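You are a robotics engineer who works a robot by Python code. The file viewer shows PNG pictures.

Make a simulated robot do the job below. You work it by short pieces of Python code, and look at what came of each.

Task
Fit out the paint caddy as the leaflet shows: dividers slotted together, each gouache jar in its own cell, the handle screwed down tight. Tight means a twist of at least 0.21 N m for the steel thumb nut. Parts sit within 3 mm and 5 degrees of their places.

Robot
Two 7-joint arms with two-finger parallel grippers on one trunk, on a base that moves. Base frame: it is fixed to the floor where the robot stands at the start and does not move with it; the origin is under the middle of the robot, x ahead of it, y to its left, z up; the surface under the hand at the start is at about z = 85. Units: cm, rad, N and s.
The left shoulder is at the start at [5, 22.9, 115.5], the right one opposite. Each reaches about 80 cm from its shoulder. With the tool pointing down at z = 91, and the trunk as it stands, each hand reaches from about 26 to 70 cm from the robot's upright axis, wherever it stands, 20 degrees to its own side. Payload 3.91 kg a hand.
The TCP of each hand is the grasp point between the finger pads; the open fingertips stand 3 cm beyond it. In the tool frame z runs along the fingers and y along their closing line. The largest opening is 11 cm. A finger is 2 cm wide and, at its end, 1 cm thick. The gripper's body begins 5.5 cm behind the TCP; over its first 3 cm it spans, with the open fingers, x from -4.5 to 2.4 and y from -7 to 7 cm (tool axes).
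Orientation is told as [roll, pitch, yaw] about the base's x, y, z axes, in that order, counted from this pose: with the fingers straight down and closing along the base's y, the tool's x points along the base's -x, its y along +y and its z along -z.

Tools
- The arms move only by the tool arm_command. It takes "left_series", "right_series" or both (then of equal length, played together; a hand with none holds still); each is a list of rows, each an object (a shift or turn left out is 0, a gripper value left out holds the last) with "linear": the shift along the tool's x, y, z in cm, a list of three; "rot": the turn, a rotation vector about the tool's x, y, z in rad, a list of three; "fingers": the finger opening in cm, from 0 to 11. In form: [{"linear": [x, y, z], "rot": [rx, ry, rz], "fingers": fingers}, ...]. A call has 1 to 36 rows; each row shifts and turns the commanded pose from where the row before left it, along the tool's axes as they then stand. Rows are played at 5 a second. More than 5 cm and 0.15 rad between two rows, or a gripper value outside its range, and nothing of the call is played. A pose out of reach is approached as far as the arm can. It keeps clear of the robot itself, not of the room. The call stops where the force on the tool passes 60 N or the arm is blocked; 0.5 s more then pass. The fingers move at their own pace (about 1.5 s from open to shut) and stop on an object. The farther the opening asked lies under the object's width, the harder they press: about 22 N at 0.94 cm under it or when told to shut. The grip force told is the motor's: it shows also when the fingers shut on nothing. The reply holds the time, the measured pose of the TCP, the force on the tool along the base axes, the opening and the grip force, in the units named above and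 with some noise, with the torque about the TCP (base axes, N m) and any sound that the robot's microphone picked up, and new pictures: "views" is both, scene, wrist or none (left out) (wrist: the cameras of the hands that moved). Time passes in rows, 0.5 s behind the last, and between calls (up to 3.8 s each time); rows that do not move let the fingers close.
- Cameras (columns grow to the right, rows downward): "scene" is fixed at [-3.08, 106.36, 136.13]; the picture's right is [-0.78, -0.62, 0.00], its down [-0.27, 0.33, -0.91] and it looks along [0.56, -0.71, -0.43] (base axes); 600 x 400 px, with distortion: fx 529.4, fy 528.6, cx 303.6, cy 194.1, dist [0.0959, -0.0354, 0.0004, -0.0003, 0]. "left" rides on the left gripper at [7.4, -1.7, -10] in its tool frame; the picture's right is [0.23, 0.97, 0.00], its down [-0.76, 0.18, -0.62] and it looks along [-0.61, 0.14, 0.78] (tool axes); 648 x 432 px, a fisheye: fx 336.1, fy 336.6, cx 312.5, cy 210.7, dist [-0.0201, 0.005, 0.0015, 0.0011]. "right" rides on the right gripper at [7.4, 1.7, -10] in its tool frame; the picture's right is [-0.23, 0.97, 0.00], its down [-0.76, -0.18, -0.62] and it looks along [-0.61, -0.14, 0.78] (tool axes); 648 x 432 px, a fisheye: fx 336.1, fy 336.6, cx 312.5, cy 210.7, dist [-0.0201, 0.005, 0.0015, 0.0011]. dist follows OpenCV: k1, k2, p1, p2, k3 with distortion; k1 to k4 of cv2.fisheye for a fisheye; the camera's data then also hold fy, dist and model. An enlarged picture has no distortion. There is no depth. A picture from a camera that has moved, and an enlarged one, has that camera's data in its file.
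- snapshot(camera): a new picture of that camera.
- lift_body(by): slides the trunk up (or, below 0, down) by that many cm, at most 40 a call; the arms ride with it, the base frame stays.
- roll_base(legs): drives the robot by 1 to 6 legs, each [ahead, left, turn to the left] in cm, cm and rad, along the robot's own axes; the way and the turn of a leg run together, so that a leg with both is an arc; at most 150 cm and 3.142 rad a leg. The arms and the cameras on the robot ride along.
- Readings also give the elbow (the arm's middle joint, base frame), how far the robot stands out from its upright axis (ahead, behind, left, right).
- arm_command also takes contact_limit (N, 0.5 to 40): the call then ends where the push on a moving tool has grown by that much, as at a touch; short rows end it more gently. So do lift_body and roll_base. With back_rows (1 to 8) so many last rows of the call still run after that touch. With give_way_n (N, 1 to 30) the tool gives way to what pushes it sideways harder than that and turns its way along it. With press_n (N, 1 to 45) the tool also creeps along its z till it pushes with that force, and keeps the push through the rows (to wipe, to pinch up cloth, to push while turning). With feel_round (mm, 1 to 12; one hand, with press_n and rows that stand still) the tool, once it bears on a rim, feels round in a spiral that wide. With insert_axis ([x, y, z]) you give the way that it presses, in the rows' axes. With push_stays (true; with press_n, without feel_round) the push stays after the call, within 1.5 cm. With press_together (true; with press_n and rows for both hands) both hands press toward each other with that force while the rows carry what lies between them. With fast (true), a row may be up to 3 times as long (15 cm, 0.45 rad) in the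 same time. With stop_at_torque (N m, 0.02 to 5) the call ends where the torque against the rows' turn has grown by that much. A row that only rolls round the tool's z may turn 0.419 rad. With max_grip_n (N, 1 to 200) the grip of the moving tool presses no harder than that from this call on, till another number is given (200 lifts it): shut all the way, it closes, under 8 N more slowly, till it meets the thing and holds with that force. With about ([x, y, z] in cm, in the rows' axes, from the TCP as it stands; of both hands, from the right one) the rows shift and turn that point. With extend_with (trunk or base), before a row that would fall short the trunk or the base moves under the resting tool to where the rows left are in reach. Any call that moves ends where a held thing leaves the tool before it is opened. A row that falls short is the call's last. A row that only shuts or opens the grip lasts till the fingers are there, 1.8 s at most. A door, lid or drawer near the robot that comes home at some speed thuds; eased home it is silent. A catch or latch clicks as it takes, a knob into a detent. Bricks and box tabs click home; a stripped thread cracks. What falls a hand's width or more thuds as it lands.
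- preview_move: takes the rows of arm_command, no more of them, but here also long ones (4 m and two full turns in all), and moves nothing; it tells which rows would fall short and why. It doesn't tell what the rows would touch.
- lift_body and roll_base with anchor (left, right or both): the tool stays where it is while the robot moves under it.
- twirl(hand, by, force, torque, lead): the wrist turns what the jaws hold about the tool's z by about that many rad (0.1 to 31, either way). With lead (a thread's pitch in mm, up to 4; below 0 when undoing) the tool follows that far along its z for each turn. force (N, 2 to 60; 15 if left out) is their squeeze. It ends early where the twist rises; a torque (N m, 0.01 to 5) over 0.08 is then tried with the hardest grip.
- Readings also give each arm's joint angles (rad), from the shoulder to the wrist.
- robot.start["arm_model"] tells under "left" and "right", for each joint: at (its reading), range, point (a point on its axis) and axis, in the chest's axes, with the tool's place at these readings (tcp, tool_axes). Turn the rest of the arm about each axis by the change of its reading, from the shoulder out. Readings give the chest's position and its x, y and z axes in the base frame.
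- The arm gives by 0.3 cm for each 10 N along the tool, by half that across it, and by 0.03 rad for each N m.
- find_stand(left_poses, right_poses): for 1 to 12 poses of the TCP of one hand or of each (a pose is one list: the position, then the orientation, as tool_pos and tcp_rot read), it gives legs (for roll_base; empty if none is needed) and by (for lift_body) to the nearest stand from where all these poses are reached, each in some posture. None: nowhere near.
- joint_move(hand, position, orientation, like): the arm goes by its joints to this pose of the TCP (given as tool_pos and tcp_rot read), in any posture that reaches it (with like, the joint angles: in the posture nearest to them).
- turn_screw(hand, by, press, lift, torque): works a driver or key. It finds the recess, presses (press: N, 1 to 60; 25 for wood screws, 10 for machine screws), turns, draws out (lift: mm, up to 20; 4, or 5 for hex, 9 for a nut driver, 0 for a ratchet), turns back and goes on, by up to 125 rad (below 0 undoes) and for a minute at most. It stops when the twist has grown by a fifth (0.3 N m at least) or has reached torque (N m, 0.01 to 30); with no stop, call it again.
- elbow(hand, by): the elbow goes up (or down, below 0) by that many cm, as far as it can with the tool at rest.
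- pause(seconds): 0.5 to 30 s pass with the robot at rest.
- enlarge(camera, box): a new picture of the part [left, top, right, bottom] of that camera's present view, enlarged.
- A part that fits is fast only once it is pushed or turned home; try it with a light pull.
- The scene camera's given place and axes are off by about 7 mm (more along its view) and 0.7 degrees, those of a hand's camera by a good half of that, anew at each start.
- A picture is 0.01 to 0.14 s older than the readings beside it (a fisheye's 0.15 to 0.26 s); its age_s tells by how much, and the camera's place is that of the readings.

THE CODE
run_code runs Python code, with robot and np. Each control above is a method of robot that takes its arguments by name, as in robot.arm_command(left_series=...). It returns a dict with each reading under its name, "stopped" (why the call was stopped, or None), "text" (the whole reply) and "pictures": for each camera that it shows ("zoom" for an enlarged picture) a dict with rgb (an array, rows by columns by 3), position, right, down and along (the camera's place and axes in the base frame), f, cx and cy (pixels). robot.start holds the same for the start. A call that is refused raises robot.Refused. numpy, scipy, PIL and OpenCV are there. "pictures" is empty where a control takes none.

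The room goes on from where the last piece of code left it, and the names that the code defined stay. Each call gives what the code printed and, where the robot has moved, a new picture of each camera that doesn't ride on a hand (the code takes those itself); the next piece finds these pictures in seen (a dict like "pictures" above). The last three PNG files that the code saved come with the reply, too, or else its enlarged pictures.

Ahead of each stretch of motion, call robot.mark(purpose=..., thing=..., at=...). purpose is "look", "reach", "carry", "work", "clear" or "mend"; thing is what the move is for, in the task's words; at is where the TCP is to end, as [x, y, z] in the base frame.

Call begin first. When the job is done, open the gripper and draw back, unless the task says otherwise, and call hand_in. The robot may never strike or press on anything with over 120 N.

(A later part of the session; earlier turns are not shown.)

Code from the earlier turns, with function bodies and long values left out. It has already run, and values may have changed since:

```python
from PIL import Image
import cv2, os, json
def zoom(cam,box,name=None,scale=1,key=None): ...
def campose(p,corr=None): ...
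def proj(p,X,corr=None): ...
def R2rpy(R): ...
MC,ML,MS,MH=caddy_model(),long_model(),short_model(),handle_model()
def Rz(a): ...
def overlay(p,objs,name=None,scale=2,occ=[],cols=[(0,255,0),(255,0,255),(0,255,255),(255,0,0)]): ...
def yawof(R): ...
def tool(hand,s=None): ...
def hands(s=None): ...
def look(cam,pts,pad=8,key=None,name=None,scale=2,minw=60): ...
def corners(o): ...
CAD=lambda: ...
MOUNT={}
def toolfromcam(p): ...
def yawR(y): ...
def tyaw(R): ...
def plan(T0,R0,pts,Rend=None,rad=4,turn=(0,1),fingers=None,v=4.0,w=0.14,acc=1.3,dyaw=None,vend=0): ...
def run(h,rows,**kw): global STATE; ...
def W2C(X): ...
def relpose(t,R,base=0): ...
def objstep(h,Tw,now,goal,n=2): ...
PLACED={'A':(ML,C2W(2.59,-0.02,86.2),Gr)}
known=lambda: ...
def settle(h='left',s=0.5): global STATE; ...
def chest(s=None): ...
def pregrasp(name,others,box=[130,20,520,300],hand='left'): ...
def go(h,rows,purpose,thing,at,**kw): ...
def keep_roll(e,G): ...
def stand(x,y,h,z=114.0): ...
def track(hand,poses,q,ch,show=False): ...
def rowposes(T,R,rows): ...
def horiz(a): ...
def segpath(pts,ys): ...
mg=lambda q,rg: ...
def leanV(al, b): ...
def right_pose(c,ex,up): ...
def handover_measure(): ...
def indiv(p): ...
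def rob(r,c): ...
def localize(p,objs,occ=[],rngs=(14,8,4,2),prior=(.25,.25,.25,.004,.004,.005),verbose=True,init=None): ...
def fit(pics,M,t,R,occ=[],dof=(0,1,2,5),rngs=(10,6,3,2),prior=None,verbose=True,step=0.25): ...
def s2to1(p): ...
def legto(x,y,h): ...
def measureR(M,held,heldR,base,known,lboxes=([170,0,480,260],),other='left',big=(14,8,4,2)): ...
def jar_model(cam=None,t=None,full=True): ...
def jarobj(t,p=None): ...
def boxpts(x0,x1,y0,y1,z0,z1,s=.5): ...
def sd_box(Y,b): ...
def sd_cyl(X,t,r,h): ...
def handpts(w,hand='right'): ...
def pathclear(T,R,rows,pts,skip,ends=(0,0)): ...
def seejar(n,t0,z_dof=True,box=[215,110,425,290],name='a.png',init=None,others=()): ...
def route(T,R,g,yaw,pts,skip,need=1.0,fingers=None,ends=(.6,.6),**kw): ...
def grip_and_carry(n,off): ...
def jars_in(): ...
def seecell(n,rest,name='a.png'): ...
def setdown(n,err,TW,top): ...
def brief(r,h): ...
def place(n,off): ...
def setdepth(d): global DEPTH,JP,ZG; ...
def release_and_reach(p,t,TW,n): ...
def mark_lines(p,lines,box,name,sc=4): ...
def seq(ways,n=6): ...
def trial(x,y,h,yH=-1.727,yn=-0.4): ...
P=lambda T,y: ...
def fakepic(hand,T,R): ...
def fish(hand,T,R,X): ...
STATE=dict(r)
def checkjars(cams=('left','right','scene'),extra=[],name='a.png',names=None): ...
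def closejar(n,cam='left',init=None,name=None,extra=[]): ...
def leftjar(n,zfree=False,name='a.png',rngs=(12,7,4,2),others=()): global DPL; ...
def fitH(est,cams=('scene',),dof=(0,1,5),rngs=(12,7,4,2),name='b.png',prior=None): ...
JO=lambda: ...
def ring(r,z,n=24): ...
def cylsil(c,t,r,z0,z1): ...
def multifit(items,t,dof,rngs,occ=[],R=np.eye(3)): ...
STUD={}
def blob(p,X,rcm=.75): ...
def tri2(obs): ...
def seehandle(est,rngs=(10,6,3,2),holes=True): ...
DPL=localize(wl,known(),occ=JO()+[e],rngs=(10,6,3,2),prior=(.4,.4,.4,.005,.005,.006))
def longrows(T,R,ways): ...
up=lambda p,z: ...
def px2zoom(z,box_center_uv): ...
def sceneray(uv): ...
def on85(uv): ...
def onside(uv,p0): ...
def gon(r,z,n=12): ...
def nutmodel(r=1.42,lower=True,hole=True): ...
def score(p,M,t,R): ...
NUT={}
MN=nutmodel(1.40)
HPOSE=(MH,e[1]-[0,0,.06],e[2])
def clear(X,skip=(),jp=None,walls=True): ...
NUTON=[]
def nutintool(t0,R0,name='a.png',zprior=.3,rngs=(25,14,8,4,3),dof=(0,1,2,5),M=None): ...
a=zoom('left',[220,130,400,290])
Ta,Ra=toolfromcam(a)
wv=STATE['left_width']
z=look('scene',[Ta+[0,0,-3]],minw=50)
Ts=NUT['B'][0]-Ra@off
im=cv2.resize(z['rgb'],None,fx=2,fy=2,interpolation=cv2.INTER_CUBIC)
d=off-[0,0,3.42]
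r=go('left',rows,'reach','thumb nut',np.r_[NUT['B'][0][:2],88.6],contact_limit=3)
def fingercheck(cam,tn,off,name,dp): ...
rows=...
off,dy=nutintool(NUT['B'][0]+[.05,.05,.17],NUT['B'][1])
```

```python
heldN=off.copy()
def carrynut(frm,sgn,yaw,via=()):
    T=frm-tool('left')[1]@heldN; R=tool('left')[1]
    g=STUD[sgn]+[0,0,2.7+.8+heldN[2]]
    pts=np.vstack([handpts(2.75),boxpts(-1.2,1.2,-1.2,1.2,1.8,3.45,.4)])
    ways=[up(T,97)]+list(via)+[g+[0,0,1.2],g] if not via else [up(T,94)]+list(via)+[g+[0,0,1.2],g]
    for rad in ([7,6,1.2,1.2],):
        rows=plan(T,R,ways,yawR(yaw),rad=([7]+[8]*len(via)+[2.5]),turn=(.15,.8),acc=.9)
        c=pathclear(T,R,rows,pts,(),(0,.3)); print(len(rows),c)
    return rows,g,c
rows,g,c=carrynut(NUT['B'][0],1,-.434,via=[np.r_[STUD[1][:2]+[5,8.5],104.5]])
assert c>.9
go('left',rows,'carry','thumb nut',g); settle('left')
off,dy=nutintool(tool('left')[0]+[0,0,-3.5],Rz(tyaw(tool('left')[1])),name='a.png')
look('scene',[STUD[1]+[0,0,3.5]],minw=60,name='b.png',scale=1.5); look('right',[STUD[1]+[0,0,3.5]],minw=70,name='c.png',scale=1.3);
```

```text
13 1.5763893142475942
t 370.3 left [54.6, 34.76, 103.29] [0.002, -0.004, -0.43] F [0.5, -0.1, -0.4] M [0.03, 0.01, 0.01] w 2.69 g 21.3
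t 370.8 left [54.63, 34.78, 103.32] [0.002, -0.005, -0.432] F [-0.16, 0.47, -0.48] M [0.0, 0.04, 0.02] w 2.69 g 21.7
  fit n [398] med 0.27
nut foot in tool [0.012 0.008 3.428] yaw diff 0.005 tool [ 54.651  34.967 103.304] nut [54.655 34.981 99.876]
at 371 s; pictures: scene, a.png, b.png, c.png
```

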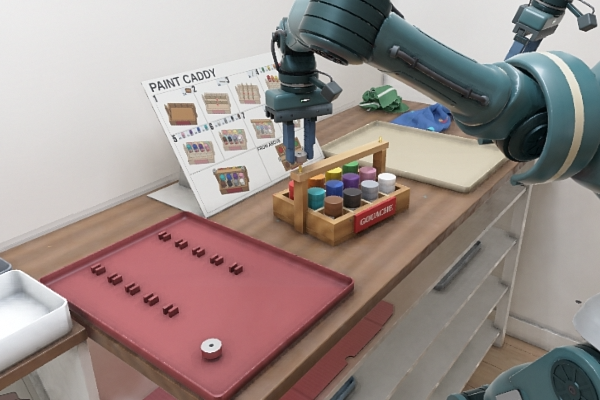

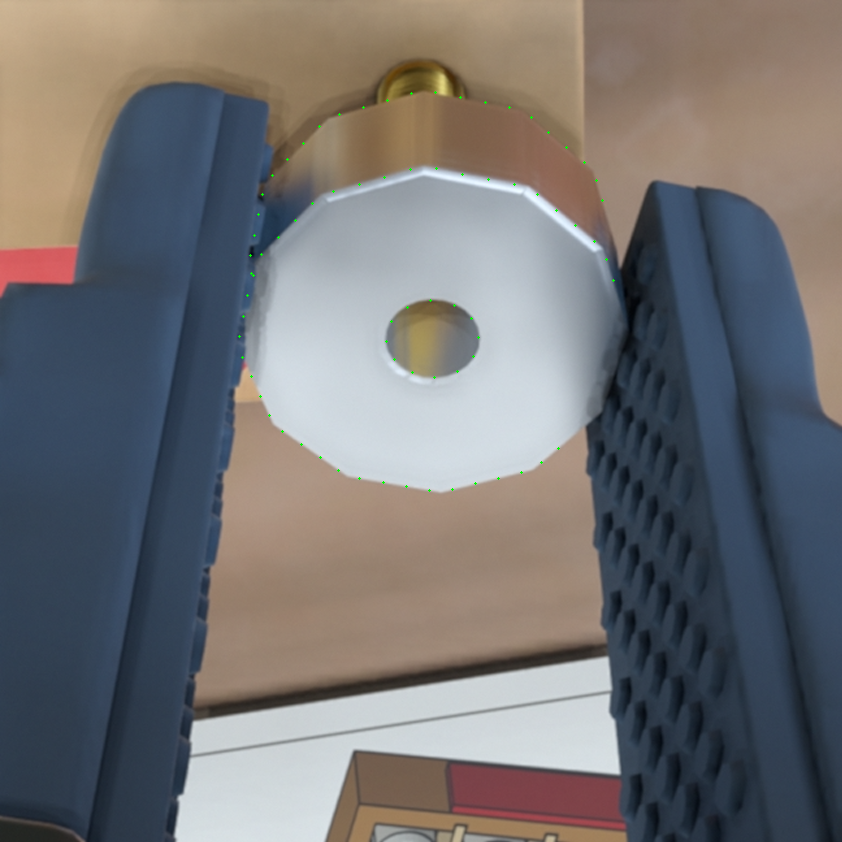

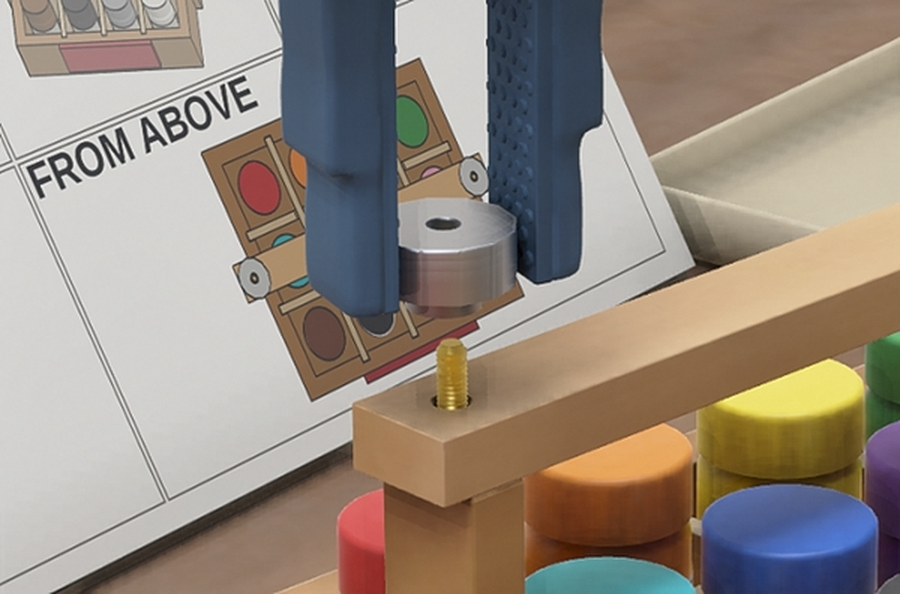

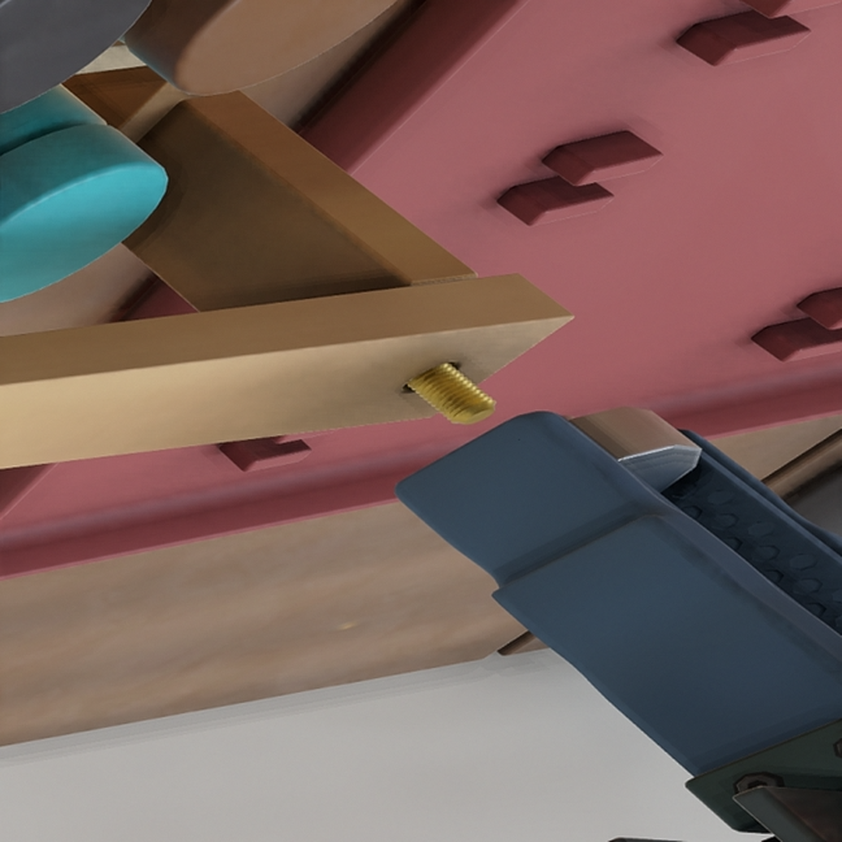

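```python
def nutocc(t): return (MN,t,np.eye(3))
def thinhand(w):
    B=[(-2.6,2.6,-7.2,7.2,-8,-5.4),(-3.0,3.0,-7.0,7.0,-11,-7.3),(-4.6,0,-2.,2.,-10,-5.6)]
    for s in (1,-1): B+=[(-1.05,1.05,*sorted((s*(w/2-.05),s*(w/2+1.1))),-5.5,3.08),(-1.2,1.2,*sorted((s*w/2,s*(w/2+1.6))),-5.5,.8)]
    return dict(E=np.zeros((0,2,3)),B=np.array(B,float))
def seenut(sgn,cams=('scene','right'),nutyaw=None,foot=None,refitH=False,stud=True):
    global DPL,HPOSE
    T,R=tool('left'); foot=heldN if foot is None else foot; ex=[nutocc(STUD[s]+[0,0,1.4]) for s in NUTON if s!=sgn]
    est=nutocc(T+R@foot); occ=JO()+[est]+ex
    wl=zoom('left',[40,0,560,290]); wl['hands']=hands()
    x=localize(wl,[o for o in known() if o is not PLACED['H']] if refitH else known(),occ=occ+([PLACED['H']] if refitH else []),rngs=(10,6,3,2),prior=(.4,.4,.4,.005,.005,.006),init=DPL); DPL=x
    ss=[]
    for cam in cams:
        s=look(cam,np.vstack([corners(CAD()),STUD[sgn]+[0,0,6]]),pad=4); localize(s,known(),occ=occ,rngs=(8,5,3,2),prior=(.4,.4,.4,.008,.008,.008),verbose=False); ss.append(s)
    if refitH:
        t_,R_=fit(ss+[wl],MH,HPOSE[1],HPOSE[2],occ=occ+[CAD()],dof=(0,1,2,5),rngs=(5,3,2)); HPOSE=(MH,t_,R_); PLACED['H']=HPOSE; print('  handle',relpose(t_,R_,-np.pi/2))
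        x=DPL=localize(wl,known(),occ=occ,rngs=(4,2),prior=(.4,.4,.4,.005,.005,.006),init=x)
    Tw,Rw=toolfromcam(wl); tn=Tw+Rw@foot; ny=tyaw(Rw) if nutyaw is None else nutyaw
    HM=[(thinhand(STATE['left_width']),Tw,Rw)]; zs=[]
    for s in ss:
        z=look(s['cam'],[STUD[sgn]+[0,0,3.3]],minw=64); z['dpose']=s['dpose'].copy(); z['hands']=HM+[hands()[1]]; zs.append(z)
    S=STUD[sgn]
    if stud:
        S,n1,m1=multifit([(z,lambda c,t_:cylsil(c,t_,.29,1.6,2.45)) for z in zs],S,(0,1),(5,4),occ=[nutocc(tn)]); print('  stud',W2C(S).round(3),n1,m1)
    t1,R1=fit(zs,MN,tn,Rz(ny),dof=(0,1,2),rngs=(8,5,3),prior=(.3,.3,.3,1,1,1))
    a,b=Rw.T@(tn-S),Rw.T@(t1-S)
    print('  nut-stud in tool axes: left cam',(Rw.T@(tn-STUD[sgn])).round(3),' outside cams',b.round(3),' foot above handle',round(t1[2]-97.6,2),'tool rpy',R2rpy(Rw))
    for z,nm in zip(zs,('b.png','c.png')): overlay(z,[(MN,t1,R1),(cylsil(campose(z)[0],S,.29,1.6,2.45),S,np.eye(3))],nm,1.5)
    overlay(wl,known()+[(MN,tn,Rz(ny))],'a.png',1.4,occ=JO())
    return Tw,Rw,tn,t1,S
Tw,Rw,tn,t1,S=seenut(1,refitH=True)
```

```text
loc left n 583 med 0.23 [0.0178, -0.1053, -0.0583, -0.0004, 0.0004, 0.0004]
  fit n [359, 204, 292] med 0.23
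  handle (array([ 0.107, -0.058, 11.234]), array([0.   , 0.002, 0.005]))
  loc left n 874 med 0.18 [0.0238, -0.1079, -0.0669, -0.0005, 0.0007, 0.0005]
  stud [ 0.011 11.571 11.199] [16, 20] 0.24
  fit n [75, 33] med 0.33
  nut-stud in tool axes: left cam [ 0.005  0.144 -3.604]  outside cams [-0.002  0.152 -3.503]  foot above handle 2.1 tool rpy [ 0.001 -0.003 -0.426]
at 371 s; pictures: b.png, c.png, a.png
```

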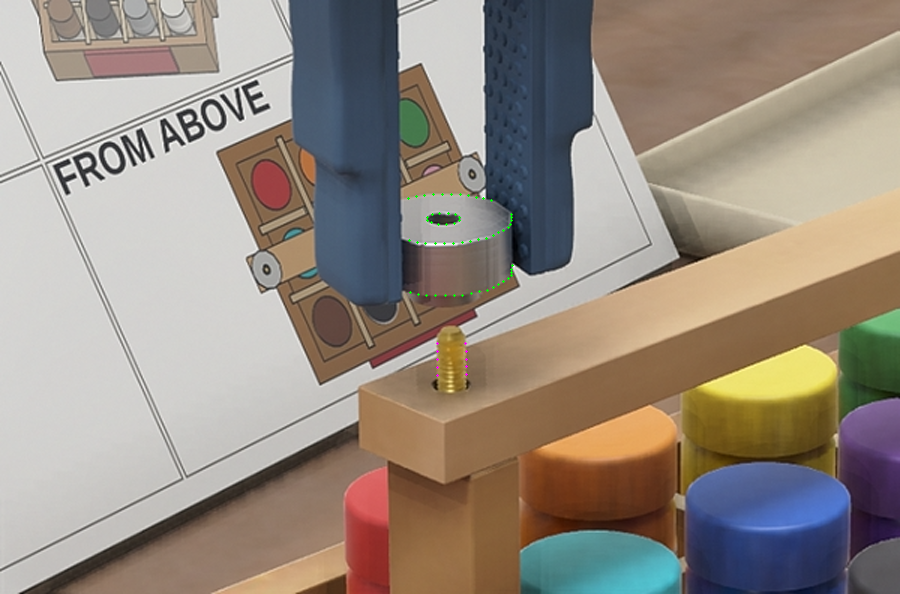

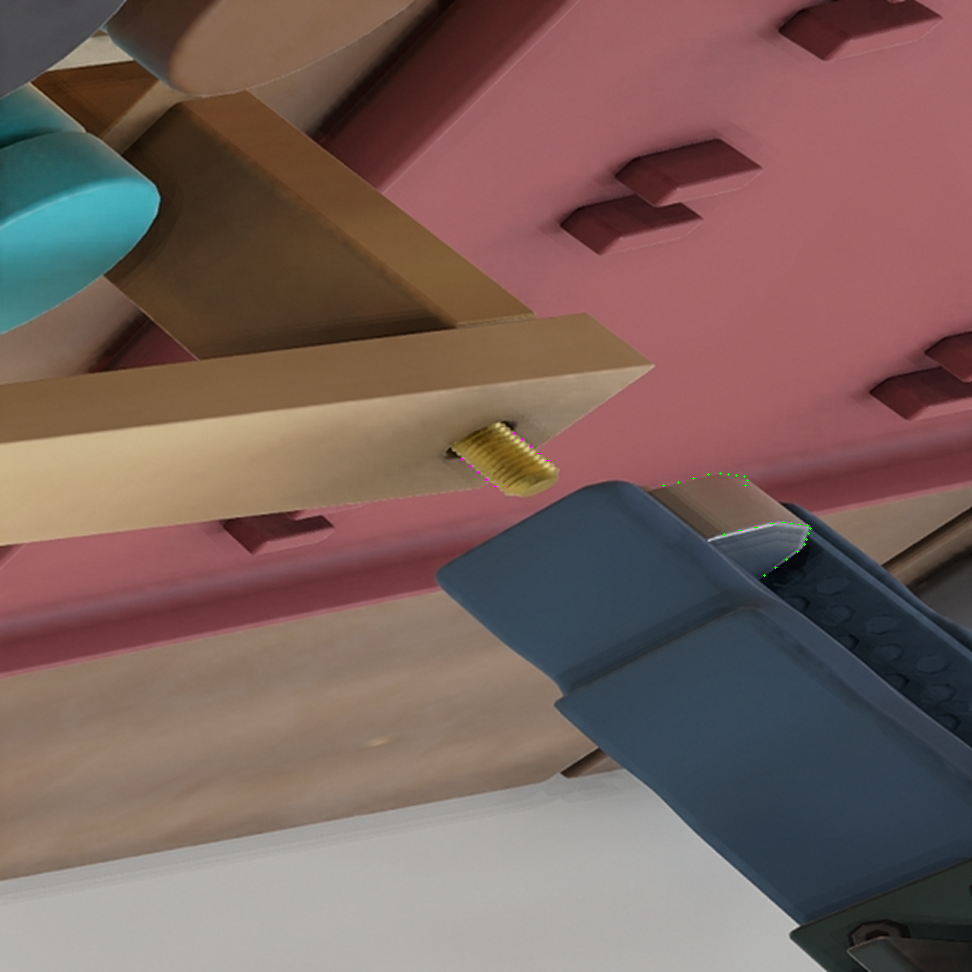

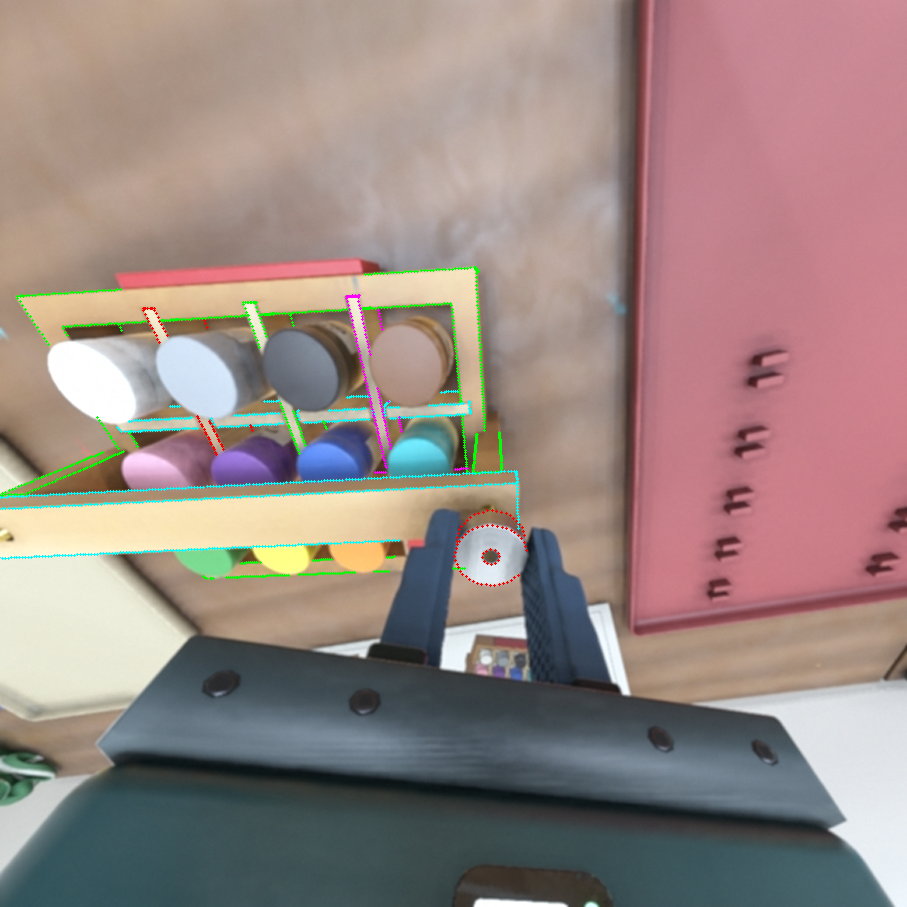

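```python
robot.mark(purpose='carry',thing='thumb nut',at=(STUD[1]+[0,0,2.7+heldN[2]]).round(1).tolist())
run('left',[{'linear':[0,-.09,.3]},{'linear':[0,-.04,.3]}]); settle('left')
Tw,Rw,tn,t1,S=seenut(1)
```

```text
t 371.4 left [54.69, 34.59, 102.7] [0.002, -0.005, -0.432] F [0.5, -0.8, -0.8] M [0.03, 0.01, 0.0] w 2.69 g 21.9
t 371.9 left [54.67, 34.59, 102.73] [0.002, -0.005, -0.432] F [-0.25, -0.1, -0.65] M [-0.01, 0.02, 0.02] w 2.69 g 21.2
  loc left n 877 med 0.2 [0.0788, 0.0525, -0.1375, 0.0013, 0.0019, 0.0002]
  stud [ 0.018 11.574 11.199] [16, 14] 0.22
  fit n [74, 34] med 0.34
  nut-stud in tool axes: left cam [-0.049 -0.029 -2.906]  outside cams [-0.053 -0.03  -2.824]  foot above handle 1.42 tool rpy [ 0.001 -0.003 -0.426]
at 372 s; pictures: scene, b.png, c.png, a.png
```

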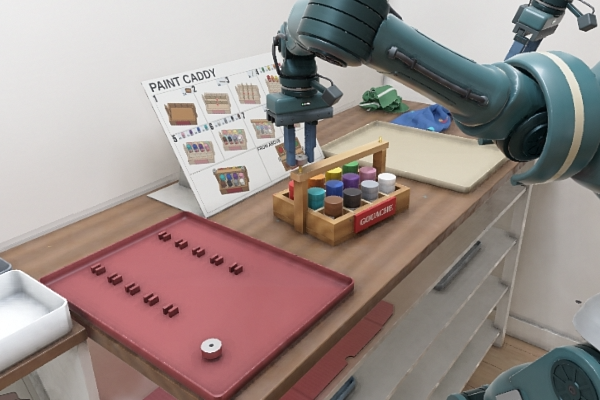

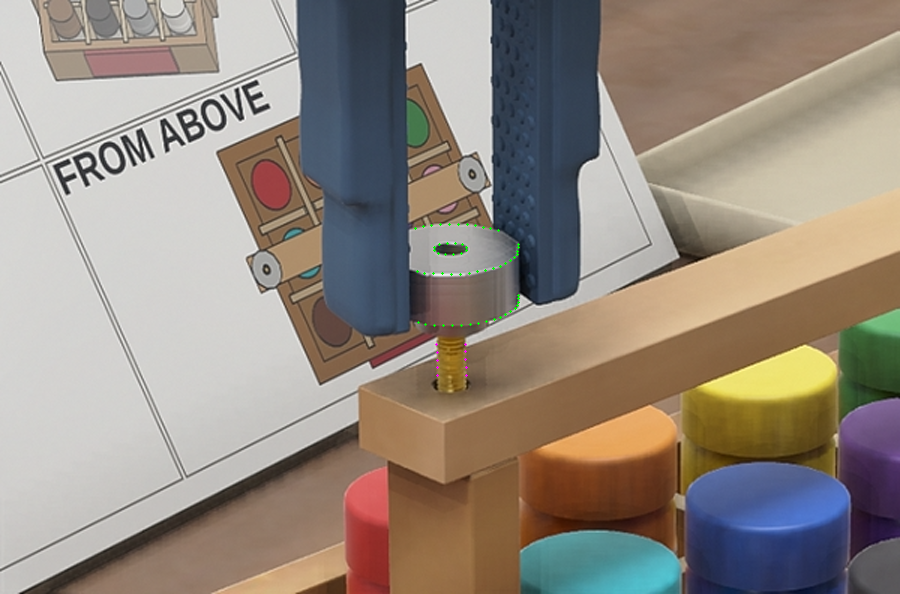

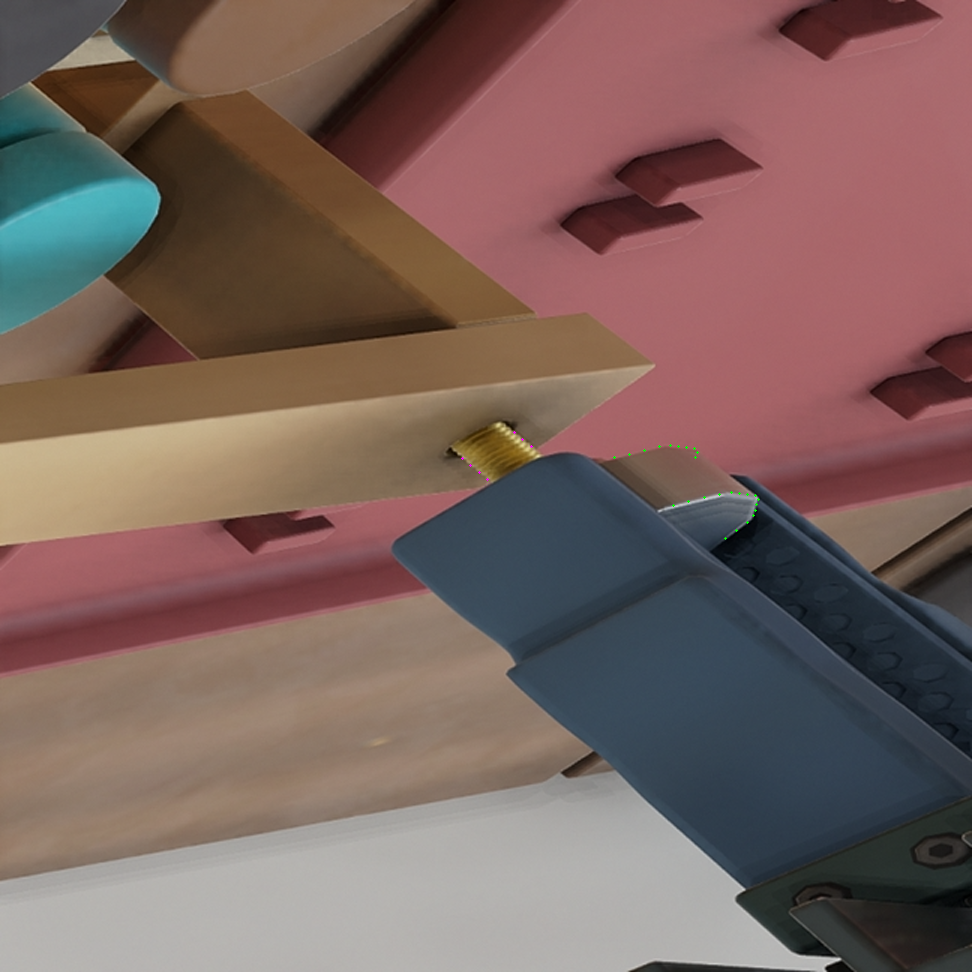

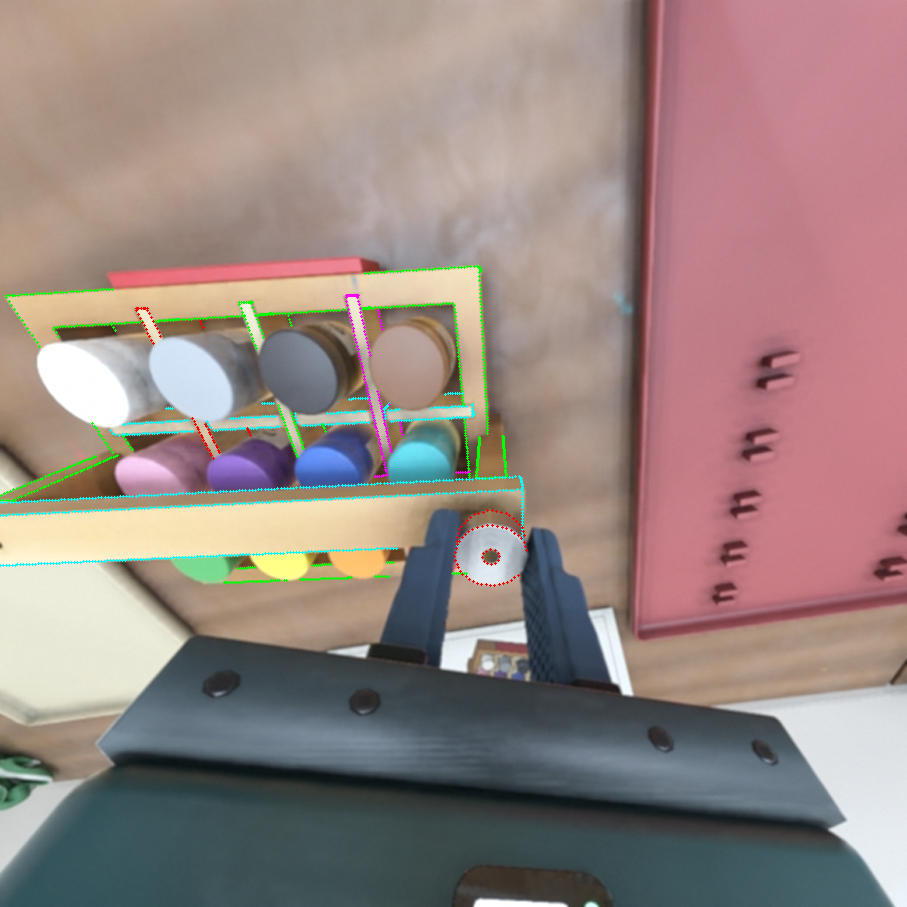

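```python
T0=tool('left')[0]
rows=[{'linear':[.03,.015,.06]}]+[{'linear':[0,0,.07]}]*8+[{'linear':[0,0,.1]}]*7
r=go('left',rows,'carry','thumb nut',STUD[1]+[0,0,2.4+heldN[2]],contact_limit=3); settle('left'); print(tool('left')[0]-T0)
Tw,Rw,tn,t1,S=seenut(1,stud=False)
off,dy=nutintool(tool('left')[0]+[0,0,-3.5],Rz(tyaw(tool('left')[1])),name='a.png')
```

```text
t 374.7 left [54.63, 34.57, 102.02] [0.002, -0.004, -0.432] F [-0.4, 0.6, -0.7] M [0.01, 0.03, -0.02] w 2.69 g 21.4
   > stopped in row 11 (left hand): the force on the tool changed by as much as was asked; the commanded pose now lies on the row's line, as far along as the tool got
t 375.2 left [54.63, 34.58, 102.02] [0.002, -0.005, -0.432] F [-0.35, 0.29, -0.8] M [0.02, -0.01, -0.02] w 2.69 g 21.4
[-0.04 -0.01 -0.71]
  loc left n 867 med 0.19 [0.0666, 0.0114, 0.0035, 0.0006, 0.0006, -0.0001]
  fit n [71, 34] med 0.3
  nut-stud in tool axes: left cam [-0.03  -0.018 -2.333]  outside cams [-0.033 -0.025 -2.253]  foot above handle 0.85 tool rpy [ 0.001 -0.003 -0.426]
  fit n [440] med 0.22
nut foot in tool [0.013 0.01  3.428] yaw diff 0.005 tool [ 54.578  34.682 101.964] nut [54.581 34.693 98.537]
at 375 s; pictures: scene, b.png, c.png, a.png
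```

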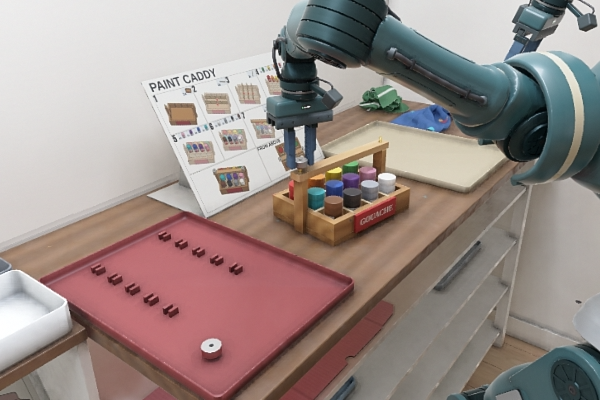

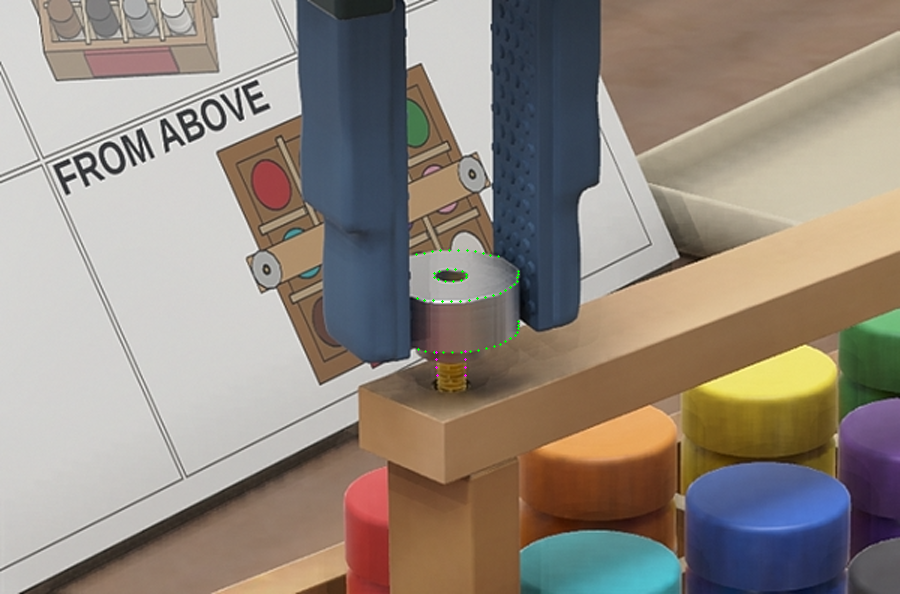

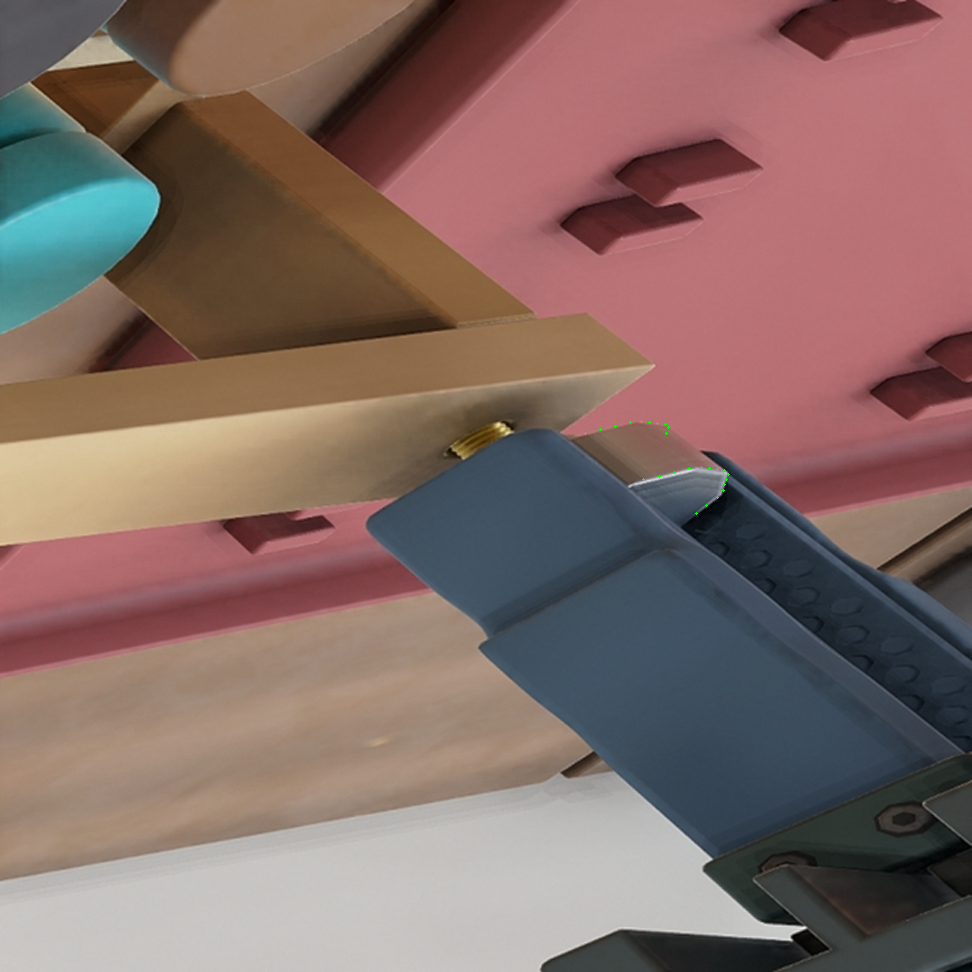

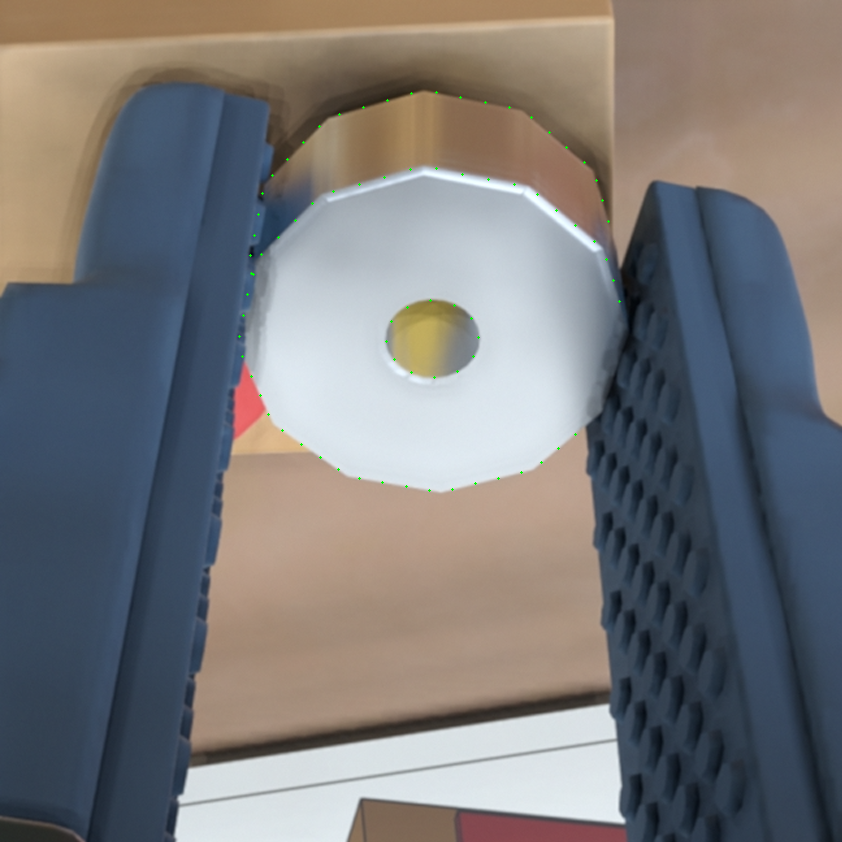

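```python
robot.mark(purpose='work',thing='thumb nut',at=(STUD[1]+[0,0,1.4+heldN[2]]).round(1).tolist())
T0=tool('left')[0]; z0=t1[2]
r=robot.twirl(hand='left',by=6.3,force=15,torque=0.3,lead=1.0); STATE=dict(r); print(r['text']); settle('left'); print(tool('left')[0]-T0)
look('scene',[STUD[1]+[0,0,3.]],minw=60,name='b.png',scale=1.5); look('right',[STUD[1]+[0,0,3.]],minw=70,name='c.png',scale=1.3); zoom('left',[240,130,380,270],'a.png',1.3);
```

```text
time: 392.4
left_tool_pos: [54.63, 34.67, 101.96]
left_tcp_rot: [0.003, -0.006, 2.702]
left_force: [0.4, -1.0, -0.4]
left_mean force: [-0.31, 0.25, -0.18]
left_torque: [0.01, -0.01, -0.01]
left_width: 4.22
left_grip_force: 0.1
left_joint angles: [0.663, 1.82, -0.574, 1.946, 1.794, -1.6, -2.69]
left_elbow: [34.46, 56.68, 119.86]
right_tool_pos: [31.81, -8.74, 114.08]
right_tcp_rot: [-0.003, -0.349, -0.038]
right_force: [0.2, 1.0, -0.6]
right_mean force: [-0.05, 0.23, -0.17]
right_torque: [-0.02, -0.01, 0.01]
right_width: 7.99
right_grip_force: 0.0
right_joint angles: [1.881, 0.379, -1.306, 1.855, -1.456, 1.628, -2.238]
right_elbow: [5.88, -29.93, 123.23]
trunk travel left (down, up): [-35.6, 14.7]
robot x, y, heading: [0.44, 16.2, -0.661]
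stands out: [44.5, 29.5, 59.3, 38.6]
chest position: [0.11, 15.97, 113.59]
chest axes: [[0.7905, -0.6125, 0.0], [0.6125, 0.7905, 0.0], [0.0, 0.0, 1.0]]
fingers rolled: 6.283
strokes: 3
t 392.9 left [54.63, 34.67, 101.96] [0.003, -0.006, 2.702] F [-0.06, 0.47, -0.3] M [0.02, 0.0, -0.03] w 4.22 g 0.1
[ 0.    0.09 -0.06]
at 393 s; pictures: scene, b.png, c.png, a.png
```

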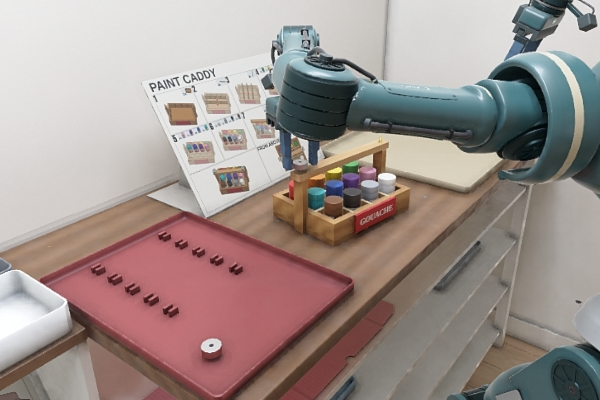

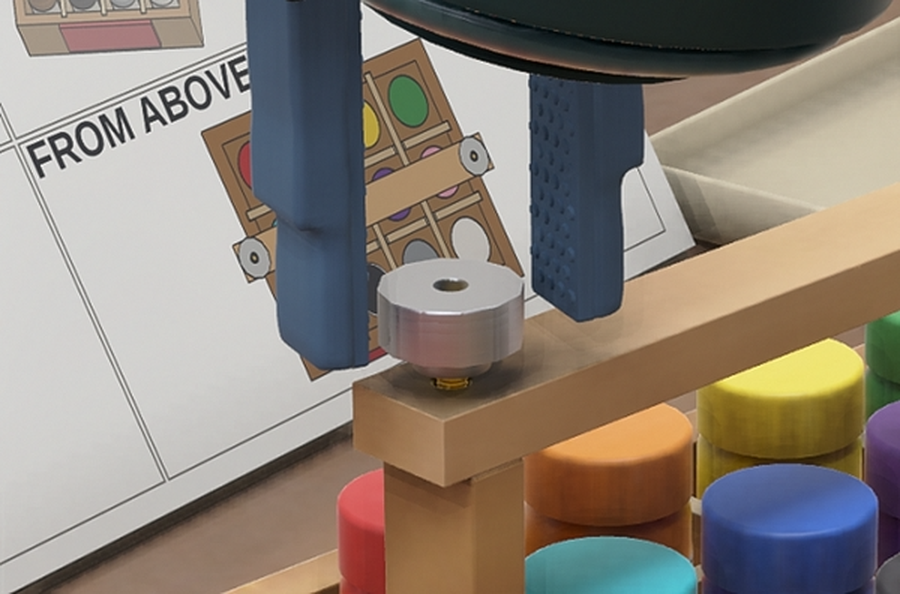

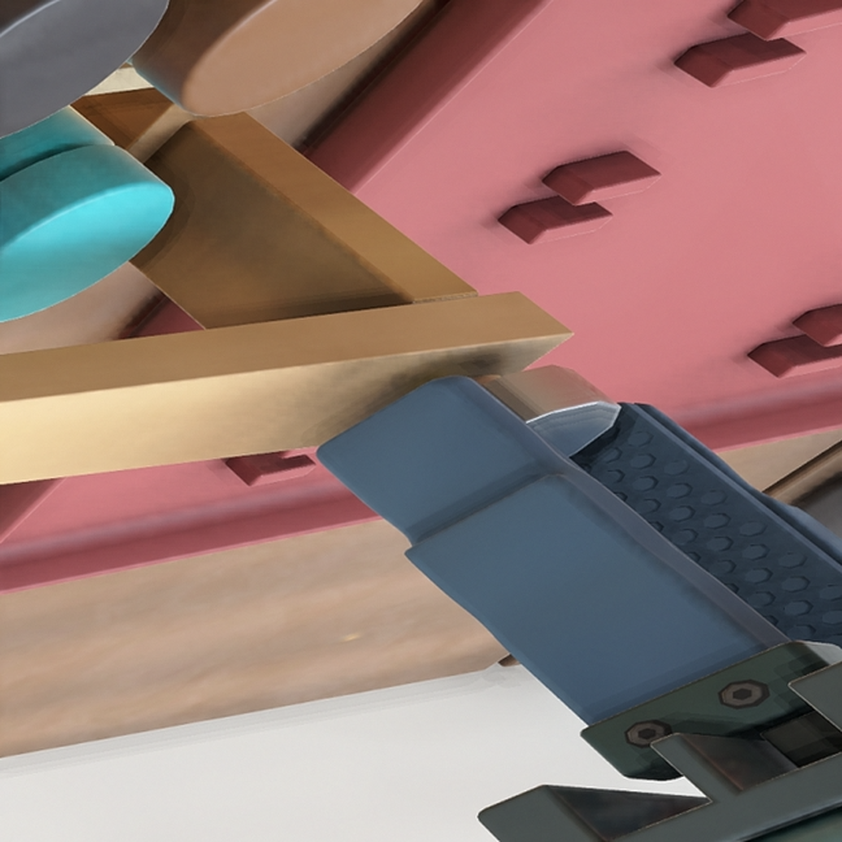

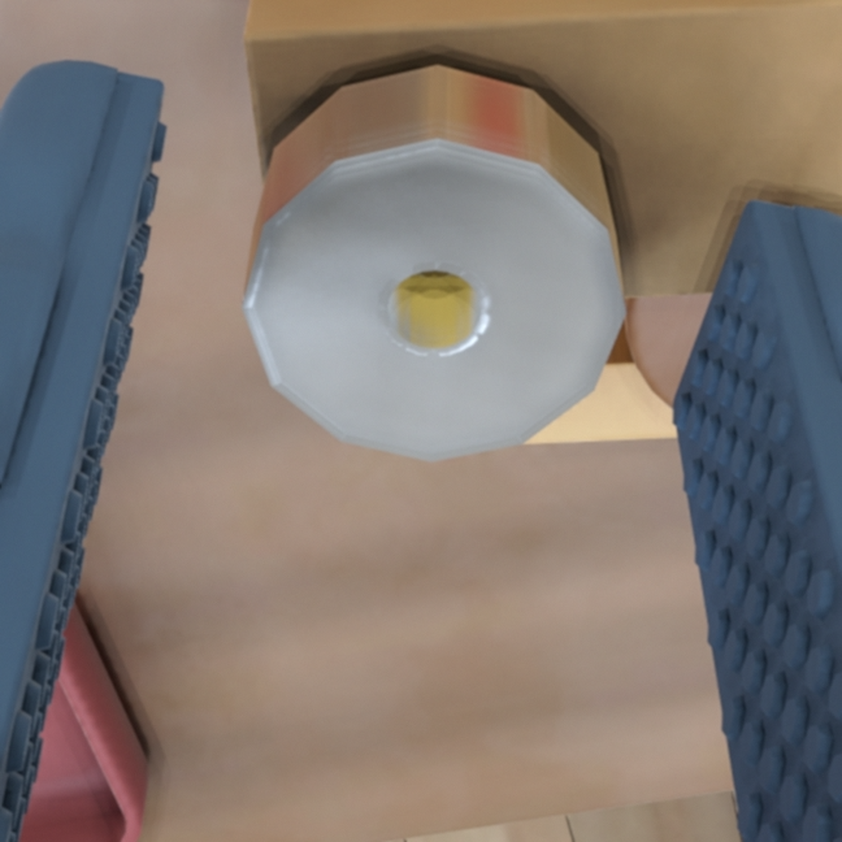

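```python
def nutstate(sgn,zguess,cams=('scene','right')):
    T,R=tool('left'); best=None
    a=zoom('left',[240,130,380,270]); a['hands']=hands(); Ta,Ra=toolfromcam(a)
    for y0 in (0,.17,.35):
        t1,R1=fit([a],MN,Ta+Ra@[0,0,zguess],Rz(tyaw(Ra)+y0),dof=(0,1,2,5),rngs=(14,8,4,3),prior=(1,1,.4,1,1,1),verbose=False); sc=score(a,MN,t1,R1)
        if best is None or sc[0]<best[0][0]: best=(sc,t1,R1)
    sc,t1,R1=best; off=Ra.T@(t1-Ta); overlay(a,[(MN,t1,R1)],'a.png',1.2); ny=yawof(R1)
    print('nut foot in tool',off.round(3),'nut yaw',round(ny%(np.pi/6),3),sc)
    zs=[]; occ=JO()+[nutocc(STUD[s]+[0,0,1.4]) for s in (1,-1)]; Tt=T
    for cam in cams:
        s=look(cam,np.vstack([corners(CAD()),STUD[sgn]+[0,0,6]]),pad=4); localize(s,known(),occ=occ,rngs=(8,5,3,2),prior=(.4,.4,.4,.008,.008,.008))
        z=look(cam,[STUD[sgn]+[0,0,2.8]],minw=64); z['dpose']=s['dpose'].copy(); z['hands']=[(thinhand(STATE['left_width']),np.r_[STUD[sgn][:2],T[2]-.05],R)]; zs.append(z)
    t2,R2=fit(zs,MN,np.r_[STUD[sgn][:2],T[2]-.1-off[2]],Rz(ny),dof=(0,1,2),rngs=(10,6,3),prior=(.05,.05,.5,1,1,1))
    print('nut foot above handle top',round(t2[2]-97.6,3),'off stud',(t2-STUD[sgn])[:2].round(3))
    for z,nm in zip(zs,('b.png','c.png')): overlay(z,[(MN,t2,R2)],nm,1.4)
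    return off,t2,ny
off,t2,ny=nutstate(1,3.65)
```

```text
nut foot in tool [0.058 0.017 3.753] nut yaw 0.03 (np.float64(0.19653366616662576), 465)
  loc scene n 1012 med 0.3 [0.1585, -0.1834, 0.0247, 0.0013, 0.0004, -0.0006]
  loc right n 553 med 0.17 [0.0152, -0.0441, -0.1102, 0.0018, -0.0013, -0.0009]
  fit n [105, 35] med 0.32
nut foot above handle top 0.457 off stud [-0.016  0.028]
at 393 s; pictures: a.png, b.png, c.png
```

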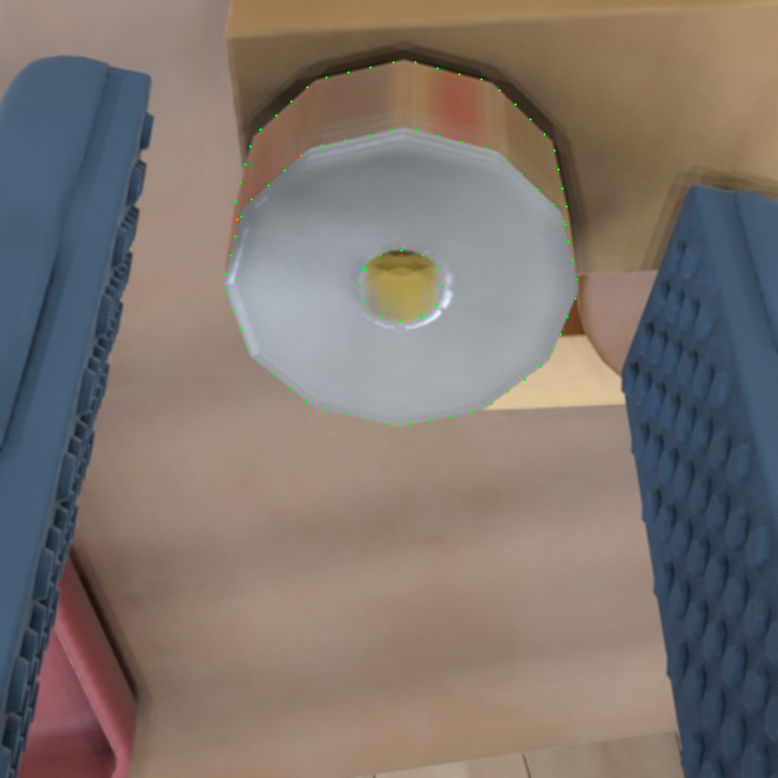

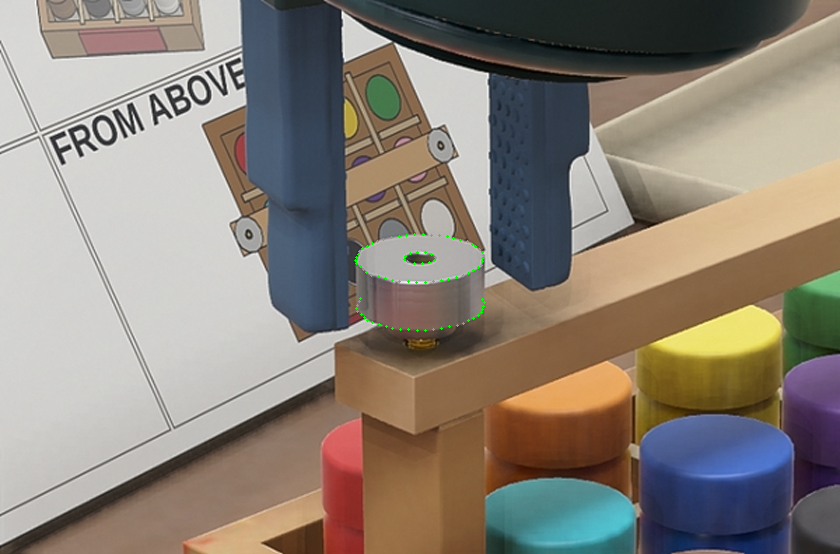

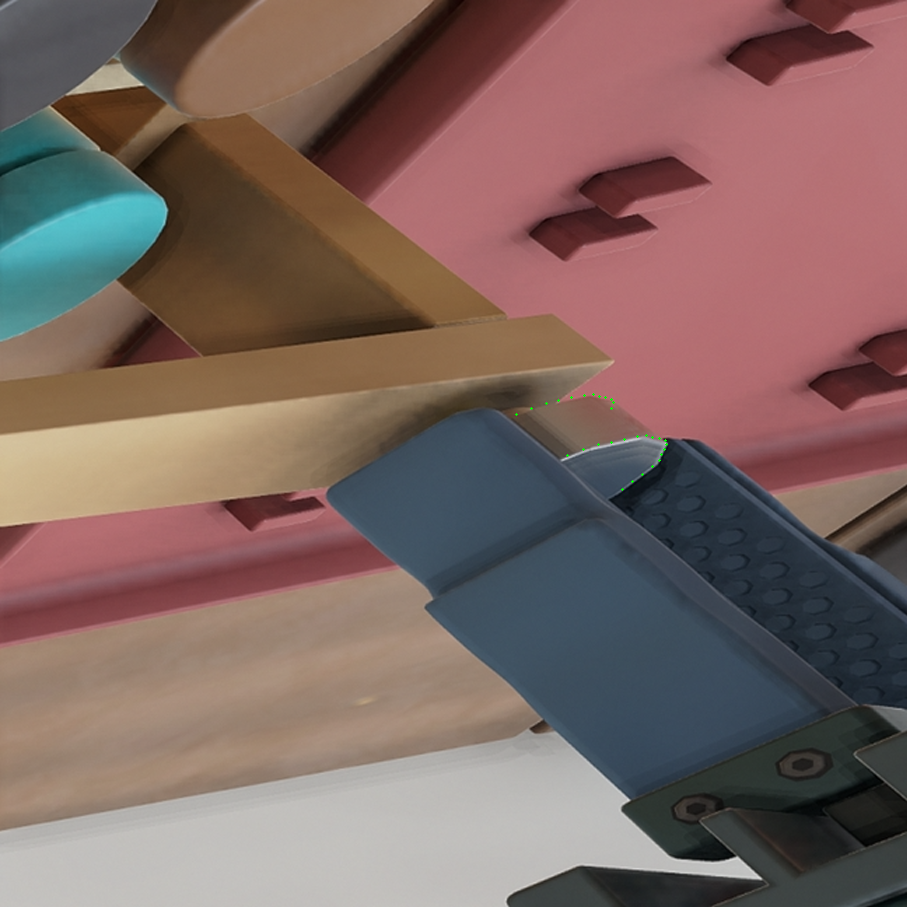

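```python
run('left',[{'linear':[.02,0,.15]},{'linear':[.01,0,.12]}])
T0=tool('left')[0]
r=robot.twirl(hand='left',by=31,force=15,torque=0.3,lead=1.0); STATE=dict(r); brief(r,'left'); settle('left'); print(tool('left')[0]-T0,STATE['left_joint angles'],STATE['left_elbow'])
off,t2,ny=nutstate(1,3.5)
```

```text
t 393.7 left [54.63, 34.55, 101.82] [0.003, -0.006, 2.702] F [-0.1, -0.8, 0.5] M [0.0, -0.01, -0.04] w 4.22 g 0.1
t 459.1 left [54.74, 34.59, 101.36] [-0.004, 0.008, 2.871] F [0.42, -0.36, -0.13] M [0.02, 0.03, 0.02] w 4.22 g 0.1
   > fingers rolled: 18.675
   > strokes: 7
t 459.6 left [54.74, 34.58, 101.37] [-0.004, 0.008, 2.869] F [0.13, 0.07, -0.24] M [-0.02, -0.02, -0.01] w 4.22 g 0.0
[ 0.11  0.03 -0.45] [0.709, 1.819, -0.628, 1.962, 1.773, -1.581, -2.517] [34.02, 56.8, 119.63]
nut foot in tool [0.003 0.024 3.511] nut yaw 0.205 (np.float64(0.18138874194642668), 483)
  loc scene n 1000 med 0.31 [0.1605, -0.1881, 0.0027, 0.0011, 0.0004, -0.0005]
  loc right n 548 med 0.17 [0.0108, -0.0332, -0.1093, 0.0016, -0.0014, -0.001]
  fit n [93, 57] med 0.4
nut foot above handle top 0.16 off stud [-0.011  0.032]
at 460 s; pictures: scene, a.png, b.png, c.png
```

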